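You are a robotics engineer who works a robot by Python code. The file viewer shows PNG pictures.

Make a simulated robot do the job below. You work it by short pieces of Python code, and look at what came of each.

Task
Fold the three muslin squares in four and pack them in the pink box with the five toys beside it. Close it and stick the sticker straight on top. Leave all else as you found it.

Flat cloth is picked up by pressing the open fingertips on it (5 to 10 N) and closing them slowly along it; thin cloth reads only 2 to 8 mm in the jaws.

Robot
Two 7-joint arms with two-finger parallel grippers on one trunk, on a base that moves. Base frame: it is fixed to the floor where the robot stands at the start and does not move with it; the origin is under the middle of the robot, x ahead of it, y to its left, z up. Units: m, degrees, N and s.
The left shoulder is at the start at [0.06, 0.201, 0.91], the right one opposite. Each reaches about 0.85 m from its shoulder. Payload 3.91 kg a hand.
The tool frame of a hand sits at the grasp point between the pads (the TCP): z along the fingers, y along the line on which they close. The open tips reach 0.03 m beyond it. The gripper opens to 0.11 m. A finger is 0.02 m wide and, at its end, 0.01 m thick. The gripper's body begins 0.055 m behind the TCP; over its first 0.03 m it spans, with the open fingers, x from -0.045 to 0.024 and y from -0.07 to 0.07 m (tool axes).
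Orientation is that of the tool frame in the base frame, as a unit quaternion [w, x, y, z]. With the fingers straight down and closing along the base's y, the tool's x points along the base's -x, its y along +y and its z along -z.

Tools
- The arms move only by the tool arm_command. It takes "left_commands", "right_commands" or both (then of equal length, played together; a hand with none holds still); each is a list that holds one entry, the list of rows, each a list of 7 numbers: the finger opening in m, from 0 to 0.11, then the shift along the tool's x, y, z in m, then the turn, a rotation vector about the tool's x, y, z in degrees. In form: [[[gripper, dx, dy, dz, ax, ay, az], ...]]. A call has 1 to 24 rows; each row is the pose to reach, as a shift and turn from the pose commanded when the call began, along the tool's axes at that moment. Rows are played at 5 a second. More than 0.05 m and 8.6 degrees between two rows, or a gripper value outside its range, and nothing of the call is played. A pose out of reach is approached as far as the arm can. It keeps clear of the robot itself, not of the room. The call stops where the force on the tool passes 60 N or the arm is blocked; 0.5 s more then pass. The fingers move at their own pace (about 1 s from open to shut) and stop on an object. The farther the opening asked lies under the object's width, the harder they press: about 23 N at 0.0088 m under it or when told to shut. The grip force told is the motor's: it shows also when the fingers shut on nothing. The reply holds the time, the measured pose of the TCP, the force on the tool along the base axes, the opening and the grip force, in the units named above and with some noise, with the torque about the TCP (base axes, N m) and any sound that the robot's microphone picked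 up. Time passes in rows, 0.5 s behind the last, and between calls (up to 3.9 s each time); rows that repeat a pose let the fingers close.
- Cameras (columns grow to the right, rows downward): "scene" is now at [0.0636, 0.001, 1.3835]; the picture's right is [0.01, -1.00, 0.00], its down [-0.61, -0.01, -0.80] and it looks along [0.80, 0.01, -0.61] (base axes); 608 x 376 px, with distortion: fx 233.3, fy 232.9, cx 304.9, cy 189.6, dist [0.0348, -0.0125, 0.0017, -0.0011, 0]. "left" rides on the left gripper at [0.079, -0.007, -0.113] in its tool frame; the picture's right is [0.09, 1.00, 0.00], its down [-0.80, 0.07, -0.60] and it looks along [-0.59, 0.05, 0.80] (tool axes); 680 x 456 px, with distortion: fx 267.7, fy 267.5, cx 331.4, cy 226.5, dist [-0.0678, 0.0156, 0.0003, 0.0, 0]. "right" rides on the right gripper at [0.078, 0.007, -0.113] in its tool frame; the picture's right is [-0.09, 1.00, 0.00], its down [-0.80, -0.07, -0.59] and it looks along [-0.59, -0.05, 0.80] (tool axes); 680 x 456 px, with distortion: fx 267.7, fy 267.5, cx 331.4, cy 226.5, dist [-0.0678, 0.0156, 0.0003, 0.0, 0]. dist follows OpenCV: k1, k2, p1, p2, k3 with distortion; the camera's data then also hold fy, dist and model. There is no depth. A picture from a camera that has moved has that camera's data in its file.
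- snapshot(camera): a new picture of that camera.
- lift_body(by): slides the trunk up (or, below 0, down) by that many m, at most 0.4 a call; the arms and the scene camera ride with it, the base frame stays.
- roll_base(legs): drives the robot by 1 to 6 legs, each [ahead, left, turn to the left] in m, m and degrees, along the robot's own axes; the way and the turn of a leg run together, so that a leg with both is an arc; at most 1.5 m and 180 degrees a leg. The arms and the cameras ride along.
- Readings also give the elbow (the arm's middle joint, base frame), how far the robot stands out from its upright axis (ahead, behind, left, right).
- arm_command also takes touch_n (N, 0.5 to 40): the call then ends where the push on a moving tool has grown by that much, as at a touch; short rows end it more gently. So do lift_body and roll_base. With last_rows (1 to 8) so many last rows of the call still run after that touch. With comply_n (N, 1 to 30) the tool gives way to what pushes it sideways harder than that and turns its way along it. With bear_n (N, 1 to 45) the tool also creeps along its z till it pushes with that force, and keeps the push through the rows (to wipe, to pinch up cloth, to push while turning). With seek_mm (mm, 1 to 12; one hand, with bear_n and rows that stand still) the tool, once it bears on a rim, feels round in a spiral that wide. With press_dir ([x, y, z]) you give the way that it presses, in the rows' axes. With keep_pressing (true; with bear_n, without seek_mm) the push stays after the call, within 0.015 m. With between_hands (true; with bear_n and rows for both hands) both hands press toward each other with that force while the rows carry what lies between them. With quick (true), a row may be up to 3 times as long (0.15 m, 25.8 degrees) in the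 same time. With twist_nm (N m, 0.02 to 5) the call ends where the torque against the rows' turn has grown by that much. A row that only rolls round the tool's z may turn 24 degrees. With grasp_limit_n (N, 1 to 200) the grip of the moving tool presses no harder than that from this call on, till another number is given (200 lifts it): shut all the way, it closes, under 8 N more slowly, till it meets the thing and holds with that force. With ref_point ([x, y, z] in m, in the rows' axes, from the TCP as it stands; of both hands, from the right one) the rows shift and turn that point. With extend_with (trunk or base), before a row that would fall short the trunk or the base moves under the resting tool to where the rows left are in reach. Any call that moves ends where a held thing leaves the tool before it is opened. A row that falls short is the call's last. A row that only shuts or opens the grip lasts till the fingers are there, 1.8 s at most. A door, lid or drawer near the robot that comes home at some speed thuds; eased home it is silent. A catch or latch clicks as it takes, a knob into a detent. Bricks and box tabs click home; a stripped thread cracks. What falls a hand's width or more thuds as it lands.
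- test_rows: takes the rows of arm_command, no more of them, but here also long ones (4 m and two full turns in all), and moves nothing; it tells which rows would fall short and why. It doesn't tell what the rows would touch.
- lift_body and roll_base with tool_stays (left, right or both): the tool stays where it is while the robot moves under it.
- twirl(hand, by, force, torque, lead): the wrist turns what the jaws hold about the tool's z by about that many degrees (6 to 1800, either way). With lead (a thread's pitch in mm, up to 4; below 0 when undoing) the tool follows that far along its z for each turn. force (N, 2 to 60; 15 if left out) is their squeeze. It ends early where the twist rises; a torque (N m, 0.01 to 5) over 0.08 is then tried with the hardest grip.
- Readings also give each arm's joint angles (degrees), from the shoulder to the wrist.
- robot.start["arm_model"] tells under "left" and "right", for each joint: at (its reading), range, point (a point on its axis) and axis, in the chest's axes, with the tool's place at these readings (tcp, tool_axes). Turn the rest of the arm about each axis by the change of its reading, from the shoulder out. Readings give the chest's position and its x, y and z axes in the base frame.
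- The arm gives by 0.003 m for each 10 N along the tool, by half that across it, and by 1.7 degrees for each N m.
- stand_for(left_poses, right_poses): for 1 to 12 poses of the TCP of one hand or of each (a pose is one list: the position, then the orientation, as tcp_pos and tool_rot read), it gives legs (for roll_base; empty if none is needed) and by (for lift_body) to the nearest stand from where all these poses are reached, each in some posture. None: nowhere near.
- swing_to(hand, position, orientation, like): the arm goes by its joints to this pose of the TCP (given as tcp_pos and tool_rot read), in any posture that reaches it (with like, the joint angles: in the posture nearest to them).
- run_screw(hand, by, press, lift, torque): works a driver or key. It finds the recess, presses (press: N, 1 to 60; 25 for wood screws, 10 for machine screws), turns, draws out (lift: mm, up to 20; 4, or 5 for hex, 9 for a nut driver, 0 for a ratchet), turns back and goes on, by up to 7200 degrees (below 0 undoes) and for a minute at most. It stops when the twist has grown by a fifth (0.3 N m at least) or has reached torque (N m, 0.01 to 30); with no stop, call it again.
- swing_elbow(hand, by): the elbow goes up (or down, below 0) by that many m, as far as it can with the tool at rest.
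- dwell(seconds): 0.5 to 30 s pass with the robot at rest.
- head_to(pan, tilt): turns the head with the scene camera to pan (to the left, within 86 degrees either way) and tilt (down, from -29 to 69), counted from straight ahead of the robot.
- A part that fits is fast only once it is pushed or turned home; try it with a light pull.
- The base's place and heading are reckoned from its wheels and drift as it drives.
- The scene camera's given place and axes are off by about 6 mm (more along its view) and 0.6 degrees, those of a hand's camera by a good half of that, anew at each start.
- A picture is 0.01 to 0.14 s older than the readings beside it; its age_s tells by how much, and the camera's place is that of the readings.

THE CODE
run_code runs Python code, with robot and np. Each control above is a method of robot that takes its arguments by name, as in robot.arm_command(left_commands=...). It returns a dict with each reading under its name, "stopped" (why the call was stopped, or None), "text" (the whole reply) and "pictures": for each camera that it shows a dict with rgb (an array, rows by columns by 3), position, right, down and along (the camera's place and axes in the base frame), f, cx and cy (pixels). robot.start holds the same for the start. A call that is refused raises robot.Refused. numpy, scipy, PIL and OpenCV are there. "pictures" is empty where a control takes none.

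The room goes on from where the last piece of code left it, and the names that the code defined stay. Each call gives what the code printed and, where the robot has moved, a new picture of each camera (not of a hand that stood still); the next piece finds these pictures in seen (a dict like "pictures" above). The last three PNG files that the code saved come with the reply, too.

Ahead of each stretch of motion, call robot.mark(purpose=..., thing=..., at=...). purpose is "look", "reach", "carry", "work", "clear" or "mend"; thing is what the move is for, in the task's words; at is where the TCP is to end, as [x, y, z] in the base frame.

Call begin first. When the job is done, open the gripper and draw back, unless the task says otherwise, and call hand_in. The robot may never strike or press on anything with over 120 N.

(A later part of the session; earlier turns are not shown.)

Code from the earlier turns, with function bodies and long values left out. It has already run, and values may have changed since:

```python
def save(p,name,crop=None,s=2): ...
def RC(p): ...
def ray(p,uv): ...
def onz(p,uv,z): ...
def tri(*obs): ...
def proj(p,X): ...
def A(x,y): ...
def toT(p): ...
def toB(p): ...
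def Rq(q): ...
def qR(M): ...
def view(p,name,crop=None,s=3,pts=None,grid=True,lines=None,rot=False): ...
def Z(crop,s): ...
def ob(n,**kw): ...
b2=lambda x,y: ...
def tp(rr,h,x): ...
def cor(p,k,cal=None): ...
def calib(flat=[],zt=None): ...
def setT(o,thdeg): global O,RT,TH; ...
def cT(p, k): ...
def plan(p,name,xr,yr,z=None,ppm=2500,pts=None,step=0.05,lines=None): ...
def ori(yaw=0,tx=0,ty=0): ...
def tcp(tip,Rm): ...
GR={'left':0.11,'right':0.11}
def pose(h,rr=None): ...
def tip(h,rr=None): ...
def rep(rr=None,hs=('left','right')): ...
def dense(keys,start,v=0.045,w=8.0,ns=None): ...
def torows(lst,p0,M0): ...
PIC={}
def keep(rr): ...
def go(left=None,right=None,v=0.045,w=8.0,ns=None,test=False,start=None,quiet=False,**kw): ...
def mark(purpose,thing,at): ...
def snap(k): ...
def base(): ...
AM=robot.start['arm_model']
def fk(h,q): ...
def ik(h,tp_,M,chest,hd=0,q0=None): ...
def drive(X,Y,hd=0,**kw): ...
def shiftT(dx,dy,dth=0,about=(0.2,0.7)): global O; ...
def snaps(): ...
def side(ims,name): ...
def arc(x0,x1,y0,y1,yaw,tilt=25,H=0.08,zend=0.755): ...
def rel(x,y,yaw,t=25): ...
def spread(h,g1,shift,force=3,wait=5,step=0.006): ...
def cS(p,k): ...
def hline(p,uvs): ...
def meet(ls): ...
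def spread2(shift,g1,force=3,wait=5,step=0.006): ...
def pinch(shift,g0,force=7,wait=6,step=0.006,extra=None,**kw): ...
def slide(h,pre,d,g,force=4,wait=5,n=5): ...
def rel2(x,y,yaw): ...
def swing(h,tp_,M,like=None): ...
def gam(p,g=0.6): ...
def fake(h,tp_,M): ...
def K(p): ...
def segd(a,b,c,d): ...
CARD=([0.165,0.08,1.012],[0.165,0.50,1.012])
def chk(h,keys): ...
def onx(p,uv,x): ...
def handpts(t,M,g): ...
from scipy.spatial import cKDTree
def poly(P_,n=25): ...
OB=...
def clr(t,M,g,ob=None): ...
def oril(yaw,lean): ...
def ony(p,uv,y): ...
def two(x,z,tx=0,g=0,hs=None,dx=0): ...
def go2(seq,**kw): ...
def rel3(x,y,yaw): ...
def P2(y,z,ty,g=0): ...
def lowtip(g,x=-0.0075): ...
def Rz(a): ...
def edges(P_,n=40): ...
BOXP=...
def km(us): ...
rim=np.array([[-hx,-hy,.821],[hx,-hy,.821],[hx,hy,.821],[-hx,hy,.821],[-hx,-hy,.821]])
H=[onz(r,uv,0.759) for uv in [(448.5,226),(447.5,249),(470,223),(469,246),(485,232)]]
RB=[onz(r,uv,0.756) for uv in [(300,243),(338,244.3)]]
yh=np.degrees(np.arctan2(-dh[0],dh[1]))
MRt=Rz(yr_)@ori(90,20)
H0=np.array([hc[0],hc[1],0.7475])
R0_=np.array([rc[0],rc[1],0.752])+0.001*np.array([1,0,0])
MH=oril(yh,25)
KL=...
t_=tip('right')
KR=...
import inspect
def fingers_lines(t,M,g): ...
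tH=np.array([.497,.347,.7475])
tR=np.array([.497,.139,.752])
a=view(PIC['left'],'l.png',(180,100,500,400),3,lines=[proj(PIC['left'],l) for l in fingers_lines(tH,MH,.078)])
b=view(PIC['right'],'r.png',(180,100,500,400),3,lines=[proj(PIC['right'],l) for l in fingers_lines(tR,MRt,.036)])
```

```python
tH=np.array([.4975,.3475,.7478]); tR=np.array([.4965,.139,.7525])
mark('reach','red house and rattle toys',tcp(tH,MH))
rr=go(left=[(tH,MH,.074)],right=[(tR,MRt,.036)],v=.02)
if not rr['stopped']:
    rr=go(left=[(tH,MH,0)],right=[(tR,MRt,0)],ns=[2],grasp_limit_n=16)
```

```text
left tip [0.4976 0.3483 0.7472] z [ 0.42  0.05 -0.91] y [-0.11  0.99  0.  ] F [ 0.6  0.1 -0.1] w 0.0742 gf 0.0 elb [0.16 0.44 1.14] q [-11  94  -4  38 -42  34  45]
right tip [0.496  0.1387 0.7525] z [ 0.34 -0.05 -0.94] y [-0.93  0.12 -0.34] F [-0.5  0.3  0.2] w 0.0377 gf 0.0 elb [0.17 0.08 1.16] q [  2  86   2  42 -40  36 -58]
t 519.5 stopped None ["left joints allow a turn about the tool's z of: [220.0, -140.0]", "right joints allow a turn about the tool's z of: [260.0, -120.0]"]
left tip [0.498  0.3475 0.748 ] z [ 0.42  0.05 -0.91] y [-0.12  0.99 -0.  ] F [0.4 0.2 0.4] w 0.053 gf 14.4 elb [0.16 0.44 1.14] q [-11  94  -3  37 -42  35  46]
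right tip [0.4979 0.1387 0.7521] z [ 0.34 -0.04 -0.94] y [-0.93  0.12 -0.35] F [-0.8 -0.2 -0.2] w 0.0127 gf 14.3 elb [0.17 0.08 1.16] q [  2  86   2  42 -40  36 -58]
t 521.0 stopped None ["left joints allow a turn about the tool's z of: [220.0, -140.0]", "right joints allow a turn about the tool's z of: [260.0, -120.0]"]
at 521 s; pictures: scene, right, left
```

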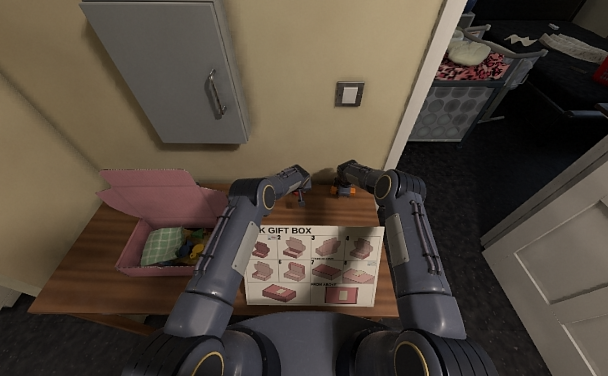

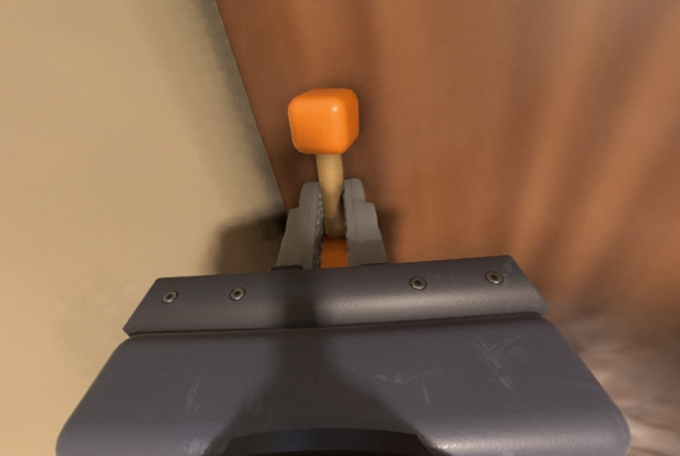

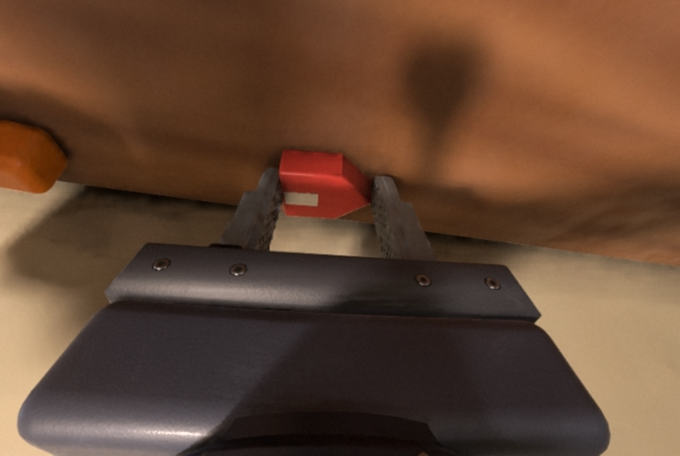

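```python
kl=[(np.array([.47,.355,.82]),MH,0),(np.array([.40,.40,.96]),oril(3,20),0),(np.array([.33,.44,1.05]),oril(0,20),0),(np.array([.25,.46,1.06]),oril(0,20),0)]
kr=[(np.array([.47,.139,.825]),MRt,0),(np.array([.40,.14,.96]),ori(90,18),0),(np.array([.33,.14,1.05]),ori(90,18),0),(np.array([.27,.14,1.06]),ori(90,18),0)]
chk('left',kl); chk('right',kr)
for t,M,g in kl: print(clr(t,M,.053,{'card':OB['card'],'cab':OB['cab']}))
for t,M,g in kr: print(clr(t,M,.013,{'card':OB['card'],'cab':OB['cab']}))
for bx in(-.30,-.34):
  for cz in(1.14,1.08):
    print(bx,cz)
    q,e,p=ik('left',np.array([.22,.85,.79]),oril(0,25),[bx,.79,cz],0,[-13,48,1,70,-10,68,0]); print(' L',q.round(),round(e,1),p[3].round(2))
    q,e,p=ik('right',np.array([.24,.76,.785]),ori(90,20),[bx,.79,cz],0,[13,48,1,70,-10,68,-60]); print(' R',q.round(),round(e,1),p[3].round(2))
print(AM['left']['range'],AM['right']['range'])
```

```text
[0.47  0.355 0.82 ] [-12.  78.  -1.  57. -51.  33.  55.] err 0.0 elb [0.16 0.46 1.23] card-forearm 0.155
[0.4  0.4  0.96] [-13.  52.   0.  80. -41.  39.  42.] err 0.0 elb [0.09 0.52 1.36] card-forearm 0.228
[0.33 0.44 1.05] [-13.  32.   0.  95. -36.  43.  34.] err 0.0 elb [0.01 0.56 1.43] card-forearm 0.272
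[0.25 0.46 1.06] [-14.  19.  -0. 112. -38.  40.  38.] err 0.0 elb [-0.06  0.58  1.45] card-forearm 0.269
[0.47  0.139 0.825] [ -2.  73.   0.  58. -41.  35. -53.] err 0.0 elb [0.16 0.07 1.24] card-forearm 0.169
[0.4  0.14 0.96] [ -6.  49.   0.  80. -35.  39. -62.] err 0.0 elb [0.09 0.05 1.36] card-forearm 0.234
[0.33 0.14 1.05] [-11.  32.   0.  93. -33.  45. -61.] err 0.0 elb [0.01 0.03 1.42] card-forearm 0.277
[0.27 0.14 1.06] [-14.  23.   0. 106. -35.  43. -56.] err 0.0 elb [-0.04  0.02  1.45] card-forearm 0.273
({'card': 0.151, 'cab': 0.123}, 0.816, 0.483)
({'card': 0.101, 'cab': 0.081}, 0.957, 0.417)
({'card': 0.128, 'cab': 0.131}, 1.047, 0.343)
({'card': 0.087, 'cab': 0.211}, 1.057, 0.263)
({'card': 0.178, 'cab': 0.335}, 0.819, 0.512)
({'card': 0.131, 'cab': 0.334}, 0.955, 0.44)
({'card': 0.123, 'cab': 0.349}, 1.045, 0.37)
({'card': 0.096, 'cab': 0.372}, 1.055, 0.31)
-0.3 1.14
 L [-13.  68.   0. 101.  67. -26. -60.] 0.0 [0.06 0.97 1.29]
 R [-16.  71.  -0.  91. -83.  24.   1.] 0.0 [0.06 0.64 1.28]
-0.3 1.08
 L [-41.  65. -32. 105. -13.   0.  38.] 0.0 [-0.01  0.85  1.29]
 R [-19.  62.  -0.  94. -70.  26. -10.] 0.0 [0.04 0.63 1.26]
-0.34 1.14
 L [-34.  75. -30.  93.  -8.  -0.  33.] 0.0 [-0.01  0.85  1.29]
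 R [-15.  73.  -1.  82. -68.  24. -15.] 0.0 [0.03 0.64 1.26]
-0.34 1.08
 L [-15.  61.  -1.  97. -85.  24.  91.] 0.0 [0.   0.97 1.26]
 R [-17.  65.  -1.  85. -59.  28. -23.] 0.0 [0.01 0.63 1.25]
[[-129.0, 129.0], [-84.0, 118.0], [-147.0, 147.0], [2.0, 152.0], [-164.0, 164.0], [-115.0, 115.0], [-172.0, 172.0]] [[-129.0, 129.0], [-84.0, 118.0], [-147.0, 147.0], [2.0, 152.0], [-164.0, 164.0], [-115.0, 115.0], [-172.0, 172.0]]
at 521 s; pictures: none, as the robot has not moved
```

```python
kl=[(np.array([.475,.353,.82]),MH,0),(np.array([.40,.385,.96]),oril(3,20),0),(np.array([.33,.42,1.05]),oril(0,18),0),(np.array([.265,.44,1.06]),oril(0,15),0)]
kr=[(np.array([.475,.139,.825]),MRt,0),(np.array([.40,.14,.96]),ori(90,18),0),(np.array([.33,.15,1.05]),ori(90,16),0),(np.array([.28,.16,1.06]),ori(90,15),0)]
mark('carry','red house and rattle toys',(.21,.83,.82))
rr=go(left=kl,right=kr,v=.04)
if not rr['stopped'] and rr['left_grip_width']>.045 and rr['right_grip_width']>.008:
    rr=drive(-.34,.79)
```

```text
left tip [0.264  0.4409 1.0597] z [ 0.26 -0.01 -0.97] y [ 0.01  1.   -0.  ] F [ 0.7 -0.3 -0.3] w 0.053 gf 14.3 elb [-0.03  0.58  1.44] q [-13  24   4 104 -34  48  36]
right tip [0.2796 0.1624 1.0613] z [ 0.26 -0.   -0.97] y [-0.97  0.   -0.26] F [-0.4  0.3 -0.6] w 0.0127 gf 15.2 elb [-0.02  0.02  1.43] q [ -9  26   9 100 -36  50 -53]
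t 524.6 stopped None ["left joints allow a turn about the tool's z of: [230.0, -210.0]", "right joints allow a turn about the tool's z of: [300.0, -130.0]"]
left tip [0.1504 0.921  1.0596] z [ 0.26 -0.   -0.97] y [ 0.01  1.   -0.  ] F [ 0.4 -0.2  0. ] w 0.053 gf 14.4 elb [-0.15  1.06  1.44] q [-13  24   4 104 -34  48  36]
right tip [0.1651 0.6423 1.0607] z [ 0.26  0.   -0.97] y [-0.97  0.01 -0.26] F [-0.5  0.  -0.8] w 0.0127 gf 14.7 elb [-0.13  0.5   1.43] q [ -9  26   9 100 -36  50 -53]
t 527.6 stopped None []
(array([-0.3405,  0.7813,  1.1408]), np.float64(-0.02778451596334719))
at 528 s; pictures: scene, right, left
```

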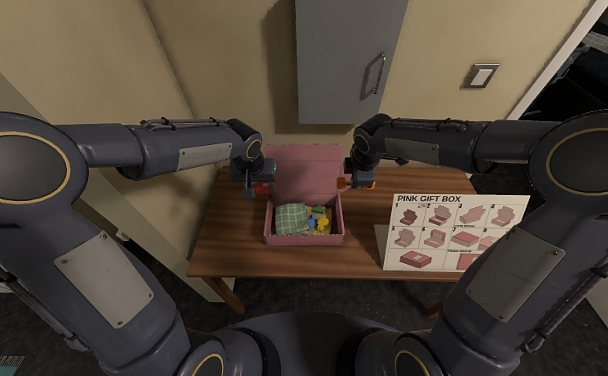

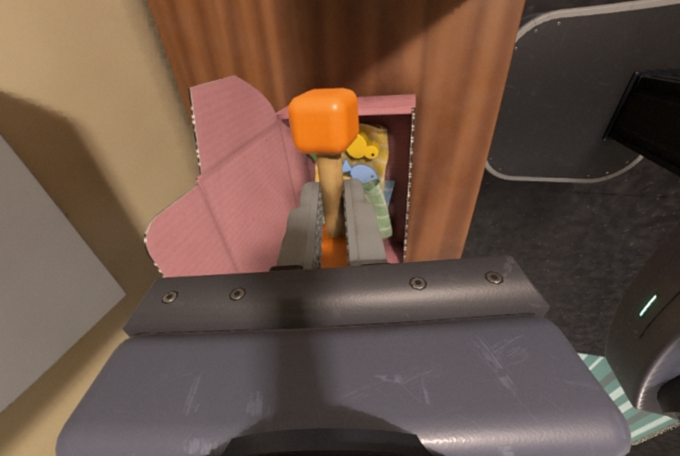

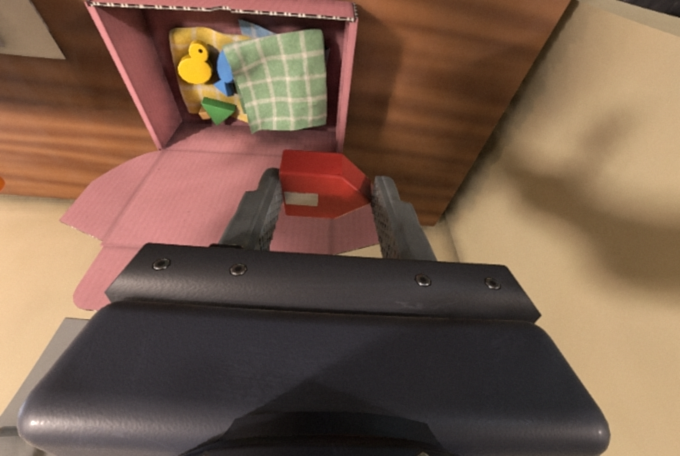

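```python
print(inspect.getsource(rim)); print(BOXP)
snaps()
a=plan(PIC['left'],None,(.08,.36),(.60,.98),z=.821,ppm=2400)
b=plan(PIC['scene'],None,(.08,.36),(.60,.98),z=.821,ppm=2400)
side([a,b],'p.png')
view(PIC['left'],'l.png',(60,0,400,200),5)
view(PIC['scene'],'s.png',(250,130,360,260),9)
```

```text
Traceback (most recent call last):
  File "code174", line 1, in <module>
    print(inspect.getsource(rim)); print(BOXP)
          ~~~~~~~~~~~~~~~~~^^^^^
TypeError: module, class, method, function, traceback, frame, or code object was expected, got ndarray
at 528 s; pictures: none, as the robot has not moved
```

```python
snaps()
a=plan(PIC['left'],None,(.08,.36),(.60,.98),z=.821,ppm=2400)
b=plan(PIC['scene'],None,(.08,.36),(.60,.98),z=.821,ppm=2400)
side([a,b],'p.png')
view(PIC['left'],'l.png',(60,0,400,200),5)
view(PIC['scene'],'s.png',(250,130,360,260),9)
```

```text
at 528 s; pictures: p.png, l.png, s.png
```

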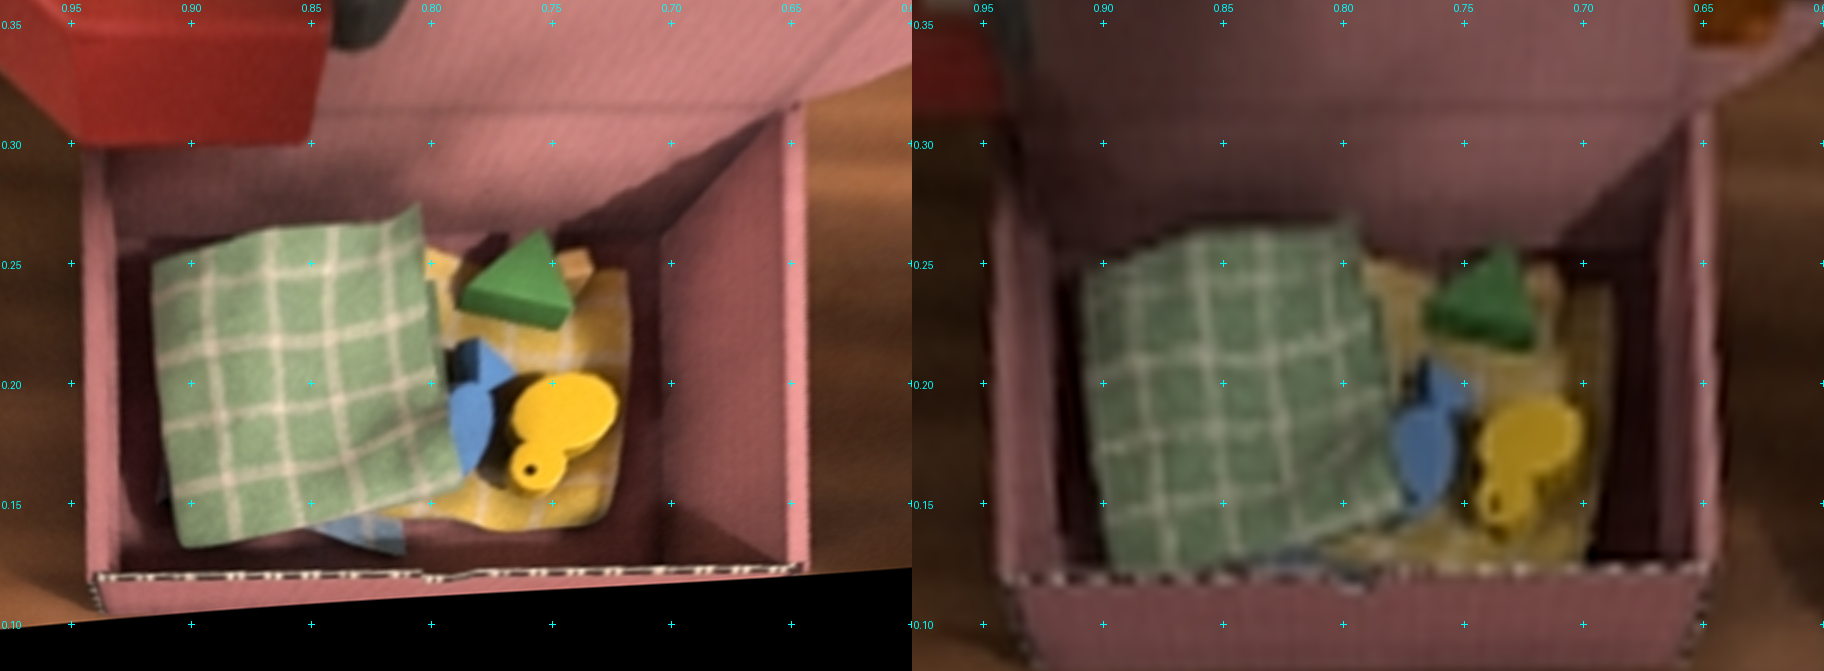

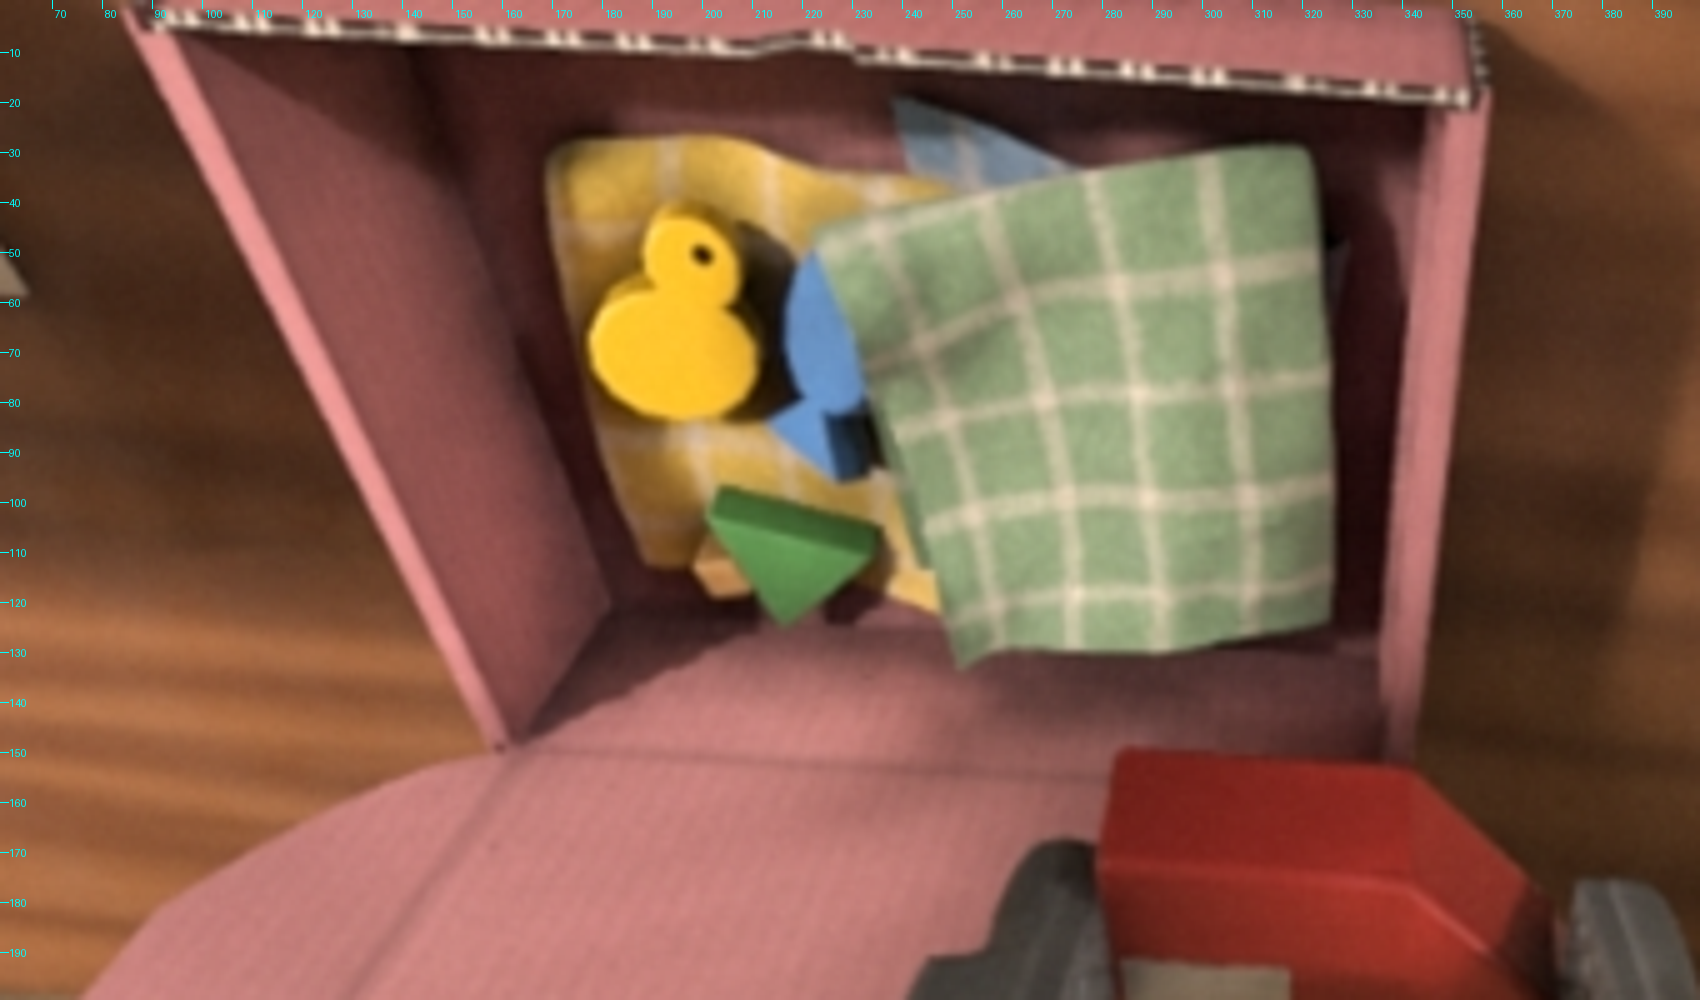

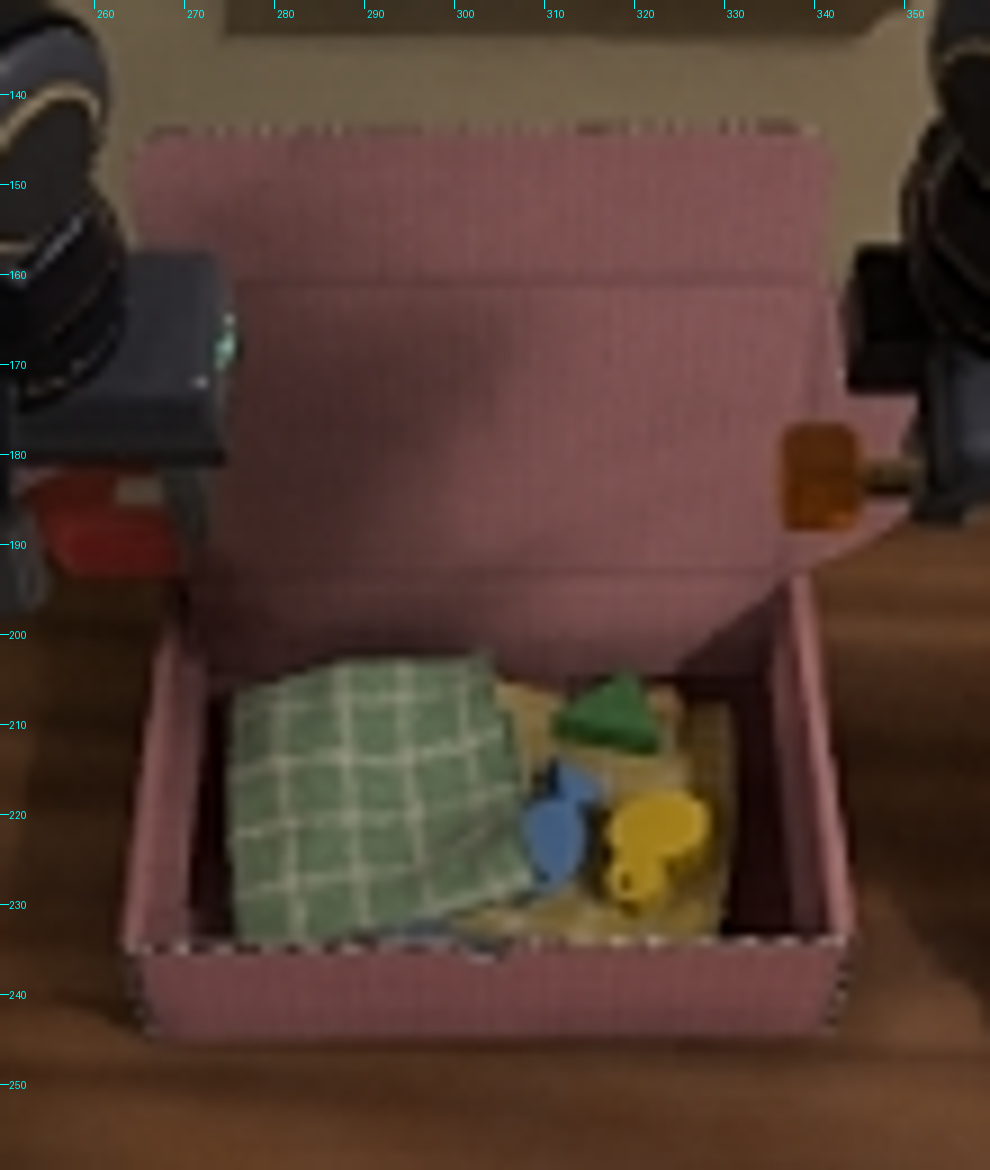

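```python
shiftT(.006,.0035,.4,about=(.212,.79))
snaps()
L_,S_=PIC['left'],PIC['scene']
for a,b in [((252,133),(303.5,202)),((325,123),(275.2,207)),((222,47),(308.5,228)),((288,79),(287.5,221)),((290,99),(288,213.5)),((268,79),(295,220.5)),((272,99),(295,213)),((217,124),(319,204)),((200,50.5),(319,227.3))]:
    print(tri((L_,a),(S_,b)))
print(base(),tip('left'),tip('right'))
```

```text
(array([0.2884, 0.793 , 0.788 ]), [0.0016, 0.0016])
(array([0.265 , 0.9121, 0.7835]), [0.0007, 0.0007])
(array([0.1622, 0.7725, 0.7876]), [0.0014, 0.0014])
(array([0.2009, 0.8565, 0.7786]), [0.0025, 0.0025])
(array([0.2302, 0.8572, 0.7846]), [0.0005, 0.0005])
(array([0.2042, 0.8267, 0.7762]), [0.002, 0.002])
(array([0.2349, 0.8289, 0.7801]), [0.001, 0.001])
(array([0.2934, 0.726 , 0.763 ]), [0.0003, 0.0003])
(array([0.1773, 0.7305, 0.7641]), [0.0001, 0.0001])
(array([-0.3466,  0.7817,  1.1408]), np.float64(-0.42778451596333866)) [0.1452 0.918  1.0596] [0.158  0.6391 1.0607]
at 528 s; pictures: none, as the robot has not moved
```

```python
XH=.308; YC={'left':.926,'right':.654}; SG={'left':1,'right':-1}
def dpose(h,th,lam,w=.045,z=.935,g=.006):
    s=SG[h]; a=np.radians(th)
    t=np.array([XH-w*np.sin(a),YC[h]+s*w*np.cos(a),z])
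    return (t,oril(s*(-90+th),lam),g)
yy,zz=np.meshgrid(np.linspace(.654,.926,70),np.linspace(.82,1.087,70))
OB3={'lid':np.stack([np.full(yy.size,XH),yy.ravel(),zz.ravel()],1),'card':OB['card'],'cab':OB['cab']}
lamf=lambda th:float(np.interp(th,[0,75,120,130],[15,15,31,36]))
ch0,hd0=base()
for cz in(1.14,1.04):
    print('chest',cz); ch=np.array([ch0[0],ch0[1],cz])
    for h,t,M,q0 in[('left',[.192,.845,.786],oril(0,12),[-13,48,1,70,-10,68,0]),('right',[.25,.838,.792],ori(90,14),[0,48,1,70,-10,68,-60])]:
        q,e,p=ik(h,np.array(t),M,ch,hd0,q0); print(h,q.round(),round(e,1),p[3].round(2))
    for h in('left','right'):
        q=np.array([-13*SG[h]*0,60,0,70,0,60,60*SG[h]*(1 if h=='left' else 1)])
        for th in(0,30,45,60,80,100,120):
            t,M,g=dpose(h,th,lamf(th)); q[2]=0
            q,e,p=ik(h,t,M,ch,hd0,q); print(h,th,q.round(),round(e,1),p[3].round(2),clr(t,M,g,OB3)[0],round(segd(p[3],p[5],*CARD),3))
```

```text
chest 1.14
left [-12.  69.  -2.  88. -55.  25.  61.] 0.0 [0.02 0.96 1.28]
right [-23.  82.  -0.  61. -40.  38. -38.] 0.0 [0.02 0.69 1.23]
left 0 [  4.  64.  -0.  47.  -5.  69. -92.] 0.0 [0.02 1.05 1.27] {'lid': 0.024, 'card': 0.452, 'cab': 0.162} 0.569
left 30 [  3.  55.  -0.  67.  -8.  51. -59.] 0.0 [-0.01  1.06  1.32] {'lid': 0.024, 'card': 0.414, 'cab': 0.201} 0.546
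left 45 [  1.  52.  -0.  74. -13.  44. -40.] 0.0 [-0.02  1.06  1.33] {'lid': 0.024, 'card': 0.398, 'cab': 0.217} 0.527
left 60 [ -1.  50.  -0.  79. -19.  40. -17.] 0.0 [-0.03  1.05  1.34] {'lid': 0.024, 'card': 0.384, 'cab': 0.221} 0.505
left 80 [ -5.  50.  -1.  84. -31.  35.  16.] 0.0 [-0.03  1.04  1.35] {'lid': 0.027, 'card': 0.368, 'cab': 0.209} 0.471
left 100 [-10.  50.  -1.  89. -55.  32.  61.] 0.0 [-0.03  1.01  1.36] {'lid': 0.026, 'card': 0.329, 'cab': 0.195} 0.425
left 120 [-16.  55.  -0.  87. -71.  42.  98.] 0.0 [-0.02  0.98  1.35] {'lid': 0.009, 'card': 0.288, 'cab': 0.177} 0.365
right 0 [  2.  65.  -0.  46.  -5.  69. -90.] 0.0 [0.02 0.52 1.27] {'lid': 0.024, 'card': 0.083, 'cab': 0.091} 0.195
right 30 [  0.  56.  -0.  66.  -9.  51. -57.] 0.0 [-0.01  0.51  1.32] {'lid': 0.024, 'card': 0.04, 'cab': 0.115} 0.185
right 45 [ -1.  53.  -0.  73. -13.  44. -37.] 0.0 [-0.02  0.51  1.33] {'lid': 0.024, 'card': 0.039, 'cab': 0.133} 0.183
right 60 [ -4.  52.  -0.  78. -20.  40. -15.] 0.0 [-0.03  0.52  1.34] {'lid': 0.024, 'card': 0.048, 'cab': 0.153} 0.188
right 80 [ -7.  51.  -1.  82. -31.  36.  18.] 0.0 [-0.03  0.54  1.35] {'lid': 0.027, 'card': 0.077, 'cab': 0.181} 0.202
right 100 [-13.  52.  -1.  87. -54.  33.  62.] 0.0 [-0.03  0.56  1.36] {'lid': 0.026, 'card': 0.1, 'cab': 0.193} 0.225
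right 120 [-19.  57.  -0.  85. -69.  43.  98.] 0.0 [-0.02  0.6   1.35] {'lid': 0.009, 'card': 0.133, 'cab': 0.176} 0.267
chest 1.04
left [-16.  55.  -1.  92. -43.  33.  50.] 0.0 [-0.02  0.98  1.25]
right [-26.  70.   0.  65. -35.  46. -42.] 0.0 [-0.    0.67  1.2 ]
left 0 [  1.  58.  -0.  41.  -5.  81. -90.] 0.0 [-0.    1.05  1.21] {'lid': 0.024, 'card': 0.452, 'cab': 0.162} 0.563
left 30 [ -1.  47.  -0.  62.  -8.  63. -57.] 0.0 [-0.04  1.06  1.26] {'lid': 0.024, 'card': 0.414, 'cab': 0.201} 0.546
left 45 [ -2.  44.  -0.  70. -11.  57. -39.] 0.0 [-0.05  1.06  1.27] {'lid': 0.024, 'card': 0.398, 'cab': 0.217} 0.527
left 60 [ -5.  42.  -0.  75. -17.  53. -18.] 0.0 [-0.06  1.05  1.28] {'lid': 0.024, 'card': 0.384, 'cab': 0.221} 0.505
left 80 [ -9.  40.  -0.  80. -25.  48.  11.] 0.0 [-0.07  1.04  1.29] {'lid': 0.027, 'card': 0.368, 'cab': 0.209} 0.471
left 100 [-14.  40.  -0.  86. -42.  43.  49.] 0.0 [-0.08  1.02  1.3 ] {'lid': 0.026, 'card': 0.329, 'cab': 0.195} 0.425
left 120 [-20.  45.  -0.  84. -58.  50.  84.] 0.0 [-0.06  0.99  1.29] {'lid': 0.009, 'card': 0.288, 'cab': 0.177} 0.365
right 0 [ -2.  59.  -0.  40.  -5.  81. -88.] 0.0 [0.   0.53 1.21] {'lid': 0.024, 'card': 0.083, 'cab': 0.091} 0.173
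right 30 [ -3.  48.  -0.  62.  -8.  63. -55.] 0.0 [-0.04  0.51  1.26] {'lid': 0.024, 'card': 0.04, 'cab': 0.115} 0.179
right 45 [ -5.  45.  -0.  69. -12.  57. -37.] 0.0 [-0.05  0.52  1.27] {'lid': 0.024, 'card': 0.039, 'cab': 0.133} 0.181
right 60 [ -7.  43.  -0.  74. -17.  53. -16.] 0.0 [-0.06  0.52  1.28] {'lid': 0.024, 'card': 0.048, 'cab': 0.153} 0.188
right 80 [-11.  42.  -0.  78. -26.  49.  13.] 0.0 [-0.07  0.53  1.29] {'lid': 0.027, 'card': 0.077, 'cab': 0.181} 0.202
right 100 [-16.  42.  -0.  84. -42.  44.  50.] 0.0 [-0.07  0.55  1.3 ] {'lid': 0.026, 'card': 0.1, 'cab': 0.193} 0.225
right 120 [-22.  47.  -0.  82. -57.  52.  84.] 0.0 [-0.06  0.59  1.29] {'lid': 0.009, 'card': 0.133, 'cab': 0.176} 0.263
at 528 s; pictures: none, as the robot has not moved
```

```python
mark('carry','red house toy',(.185,.85,.815))
rr=keep(robot.lift_body(by=-.08)); rep(rr)
MH2=oril(0,16)
rr=go(left=[(np.array([.175,.87,.88]),MH2,0),(np.array([.188,.85,.815]),MH2,0),(np.array([.19,.85,.786]),MH2,0)],v=[.04,.03,.015])
print(base())
```

```text
left tip [0.1449 0.9187 0.9802] z [ 0.26 -0.01 -0.97] y [ 0.01  1.   -0.  ] F [ 0.  -0.1 -0.1] w 0.053 gf 14.4 elb [-0.15  1.06  1.36] q [-13  24   4 104 -34  48  36]
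right tip [0.1576 0.6398 0.982 ] z [ 0.26 -0.   -0.97] y [-0.97  0.01 -0.26] F [-0.2 -0.  -0.9] w 0.0127 gf 14.7 elb [-0.14  0.5   1.35] q [ -9  26   9 100 -36  50 -53]
t 529.1 stopped None []
left tip [0.1894 0.8498 0.7855] z [ 0.28 -0.   -0.96] y [ 0.  1. -0.] F [ 0.2 -0.2 -0.1] w 0.053 gf 14.4 elb [-0.02  0.95  1.27] q [-20  57  -8  96 -46  23  56]
t 531.2 stopped None ["left joints allow a turn about the tool's z of: [240.0, -200.0]"]
(array([-0.3467,  0.7822,  1.0608]), np.float64(-0.42778451596333866))
at 531 s; pictures: scene, right, left
```

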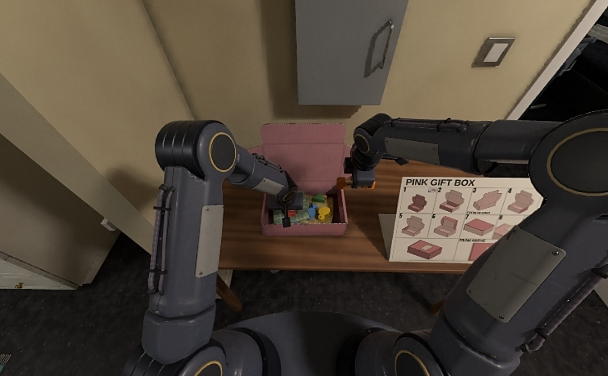

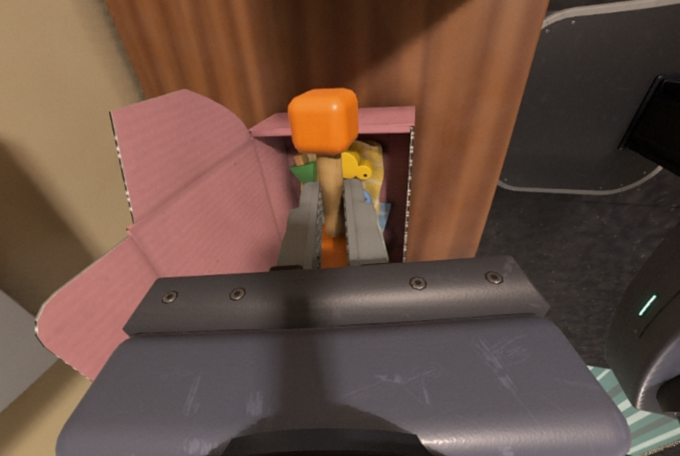

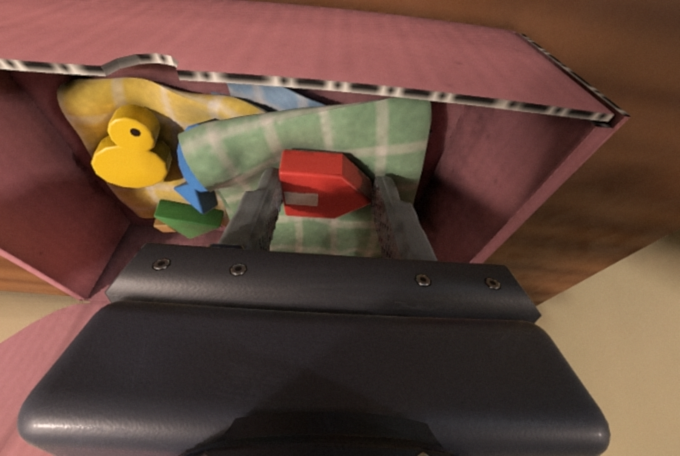

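```python
t=np.array([.19,.85,.777])
rr=go(left=[(t,MH2,0),(t,MH2,.066),(t,MH2,.066)],ns=[2,2,1])
Ml=oril(-90,15); Mr=ori(90,15)
kl=[(np.array([.18,.855,.86]),MH2,.066),(np.array([.19,.93,.96]),oril(-30,15),.05),(np.array([.24,.985,1.01]),oril(-70,15),.04),(np.array([.29,.992,1.02]),Ml,.04),(np.array([.308,.992,1.02]),Ml,.04)]
kr=[(np.array([.17,.655,.965]),Mr,0),(np.array([.20,.72,.92]),Mr,0),(np.array([.232,.80,.865]),Mr,0),(np.array([.245,.835,.82]),Mr,0),(np.array([.249,.838,.795]),Mr,0)]
print([clr(t_,M_,g_,OB3)[0]['lid'] for t_,M_,g_ in kl],[clr(t_,M_,.03,OB3)[0]['lid'] for t_,M_,g_ in kr])
D=dense({'left':kl,'right':kr},{h:(*pose(h),GR[h]) for h in('left','right')},[.04,.04,.04,.03,.015],8,None)
print([round(float(cKDTree(handpts(a[0]+.03*a[1][:,2],a[1],a[2])).query(handpts(b[0]+.03*b[1][:,2],b[1],.02))[0].min()),3) for a,b in zip(D['left'],D['right'])])
print([clr(a[0]+.03*a[1][:,2],a[1],a[2],OB3)[0]['lid'] for a in D['left']])
```

```text
left tip [0.1907 0.8498 0.7771] z [ 0.27  0.   -0.96] y [0.   1.   0.01] F [ 0.3 -0.   0.1] w 0.066 gf 0.2 elb [-0.02  0.95  1.26] q [-21  58  -9  96 -46  23  56]
t 532.6 stopped None ["left joints allow a turn about the tool's z of: [240.0, -200.0]"]
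[0.108, 0.083, 0.06, 0.052, 0.052] [0.092, 0.062, 0.03, 0.017, 0.013]
[0.115, 0.111, 0.089, 0.079, 0.08, 0.085, 0.09, 0.092, 0.096, 0.097, 0.098, 0.097, 0.094, 0.095, 0.101, 0.106, 0.111]
[0.103, 0.107, 0.108, 0.098, 0.09, 0.086, 0.083, 0.078, 0.073, 0.069, 0.064, 0.06, 0.056, 0.053, 0.052, 0.052, 0.052]
at 533 s; pictures: scene, left
```

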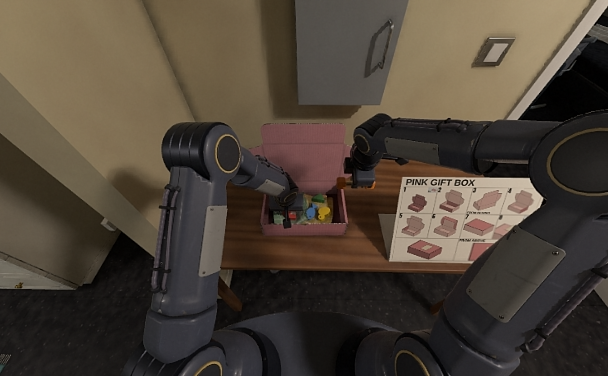

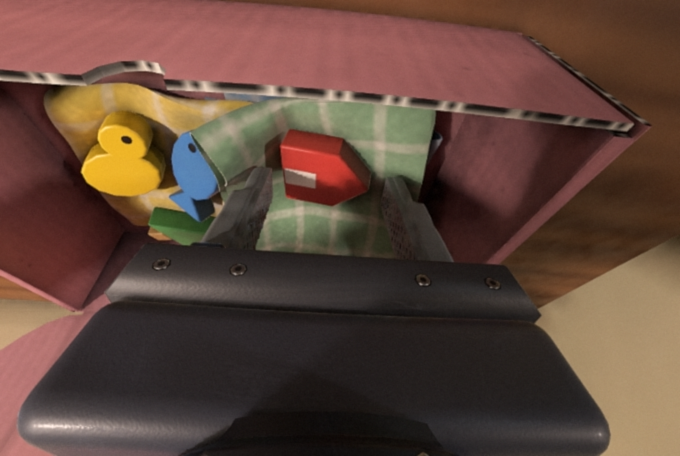

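```python
Mr=ori(90,18)
kr=[(np.array([.17,.655,.965]),Mr,0),(np.array([.20,.72,.92]),Mr,0),(np.array([.23,.80,.865]),Mr,0),(np.array([.243,.835,.815]),Mr,0),(np.array([.247,.838,.782]),Mr,0)]
print([clr(t_,M_,.03,OB3)[0]['lid'] for t_,M_,g_ in kr])
mark('carry','rattle toy',tcp(kr[-1][0],Mr))
rr=go(left=kl,right=kr,v=[.04,.04,.04,.03,.015])
```

```text
[0.098, 0.068, 0.038, 0.025, 0.021]
left tip [0.3059 0.9927 1.0198] z [ 0.   -0.26 -0.97] y [1.   0.01 0.  ] F [-0.1 -0.2  0.2] w 0.0401 gf 0.0 elb [-0.01  1.09  1.22] q [  9  57  30  33 -30  93 -82]
right tip [0.2472 0.8378 0.7815] z [ 0.31  0.   -0.95] y [-0.95  0.   -0.31] F [-0.6  0.1 -0.4] w 0.0127 gf 14.5 elb [0.   0.67 1.21] q [-25  72   2  71 -47  39 -30]
t 537.4 stopped None ["left joints allow a turn about the tool's z of: [90.0, -260.0]", "right joints allow a turn about the tool's z of: [260.0, -150.0]"]
at 537 s; pictures: scene, right, left
```

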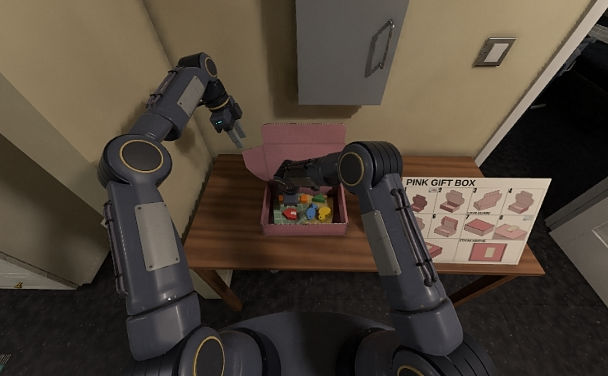

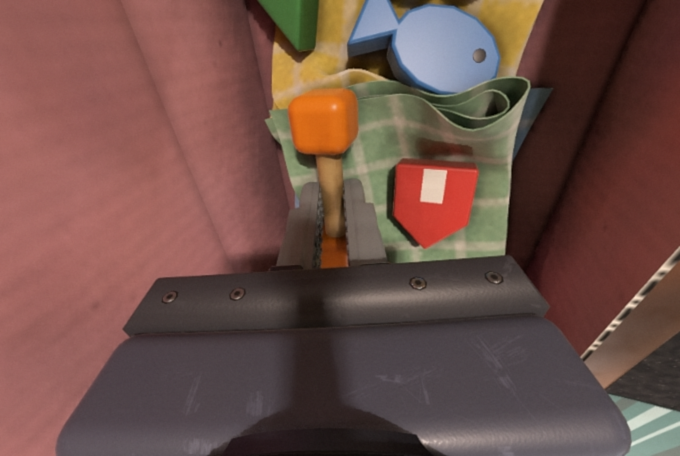

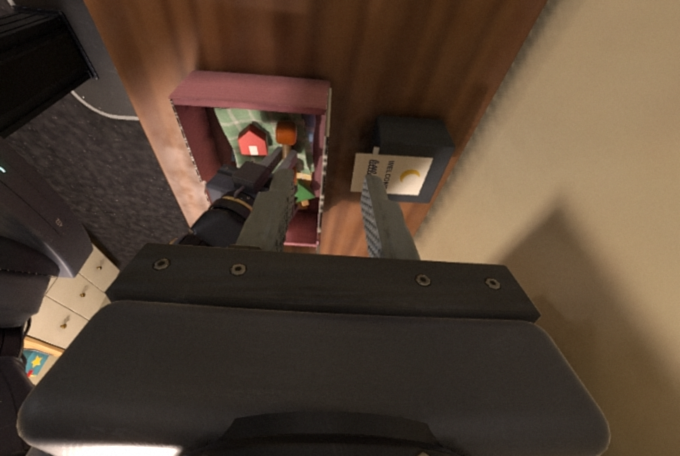

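```python
t=np.array([.248,.838,.776]); Mr2=oril(90,15)
kr=[(np.array([.226,.825,.85]),Mr,.032),(np.array([.215,.70,.96]),ori(90,12,5),.036),(np.array([.245,.605,1.015]),ori(90,5,12),.04),(np.array([.29,.588,1.02]),Mr2,.04),(np.array([.308,.588,1.02]),Mr2,.04)]
D=dense({'right':kr},{'right':(tcp(t,Mr),Mr,.03)},[.04,.045,.04,.03,.02],8,None)
print([tuple(clr(a[0]+.03*a[1][:,2],a[1],a[2],OB3)[0].values())[:2] for a in D['right']])
rr=go(right=[(t,Mr,0),(t,Mr,.03),(t,Mr,.03)],ns=[2,2,1])
mark('reach','right dust flap of the box lid',tcp(kr[-1][0],Mr2))
rr=go(right=kr,v=[.04,.045,.04,.03,.02])
```

```text
[(0.033, 0.231), (0.042, 0.222), (0.043, 0.2), (0.044, 0.166), (0.044, 0.13), (0.042, 0.106), (0.034, 0.093), (0.025, 0.101), (0.035, 0.097), (0.046, 0.099), (0.052, 0.11), (0.052, 0.119)]
right tip [0.2488 0.8376 0.7766] z [ 0.31 -0.   -0.95] y [-0.95  0.   -0.31] F [-0.5 -0.2 -0.4] w 0.0298 gf 0.0 elb [0.   0.67 1.2 ] q [-24  72   2  70 -47  38 -31]
t 538.7 stopped None ["right joints allow a turn about the tool's z of: [260.0, -150.0]"]
right tip [0.3083 0.5893 1.0208] z [-0.    0.26 -0.97] y [-1.   -0.01  0.  ] F [ 0.1  0.4 -0.4] w 0.0391 gf 0.1 elb [-0.    0.5   1.22] q [  3  58  18  30 -20  94 -85]
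t 541.6 stopped None ["right joints allow a turn about the tool's z of: [270.0, -90.0]"]
at 542 s; pictures: scene, right
```

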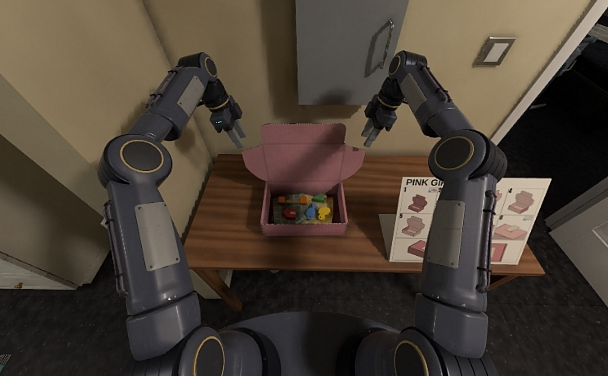

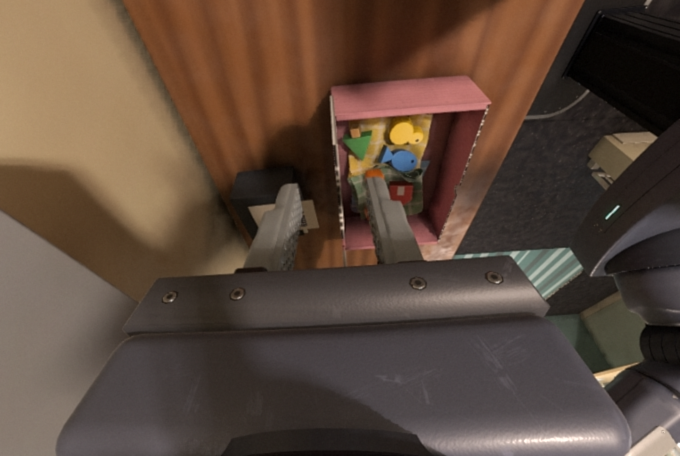

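```python
snaps()
def lidlines(xh=XH,yl=.926,yr=.654,zh=.82):
    o=np.array([(0,0),(.03,.016),(.052,.043),(.07,.079),(.069,.155),(0,.18)])
    Ls=[np.array([[xh,yl+w,zh+s] for w,s in o]),np.array([[xh,yr-w,zh+s] for w,s in o]),
        np.array([[xh,yl,zh],[xh,yl,zh+.188],[xh,yr,zh+.188],[xh,yr,zh],[xh,yl,zh]]),np.array([[xh,yl,zh+.188],[xh,yl,zh+.265],[xh,yr,zh+.265],[xh,yr,zh+.188]]),
        np.array([[.309,.941,.821],[.115,.941,.821],[.115,.639,.821],[.309,.639,.821]])]
    return [np.vstack([np.linspace(a,b,6) for a,b in zip(l[:-1],l[1:])]) for l in Ls]
LL=lidlines()
a=view(PIC['left'],'l.png',(160,50,460,270),3.2,lines=[proj(PIC['left'],l) for l in LL])
b=view(PIC['right'],'r.png',(220,60,520,280),3.2,lines=[proj(PIC['right'],l) for l in LL])
side([a,b],'lr.png')
view(PIC['scene'],'s.png',(225,110,385,245),8,lines=[proj(PIC['scene'],l) for l in LL])
view(PIC['scene'],'s2.png',(225,110,385,245),8)
```

```text
at 542 s; pictures: lr.png, s.png, s2.png
```

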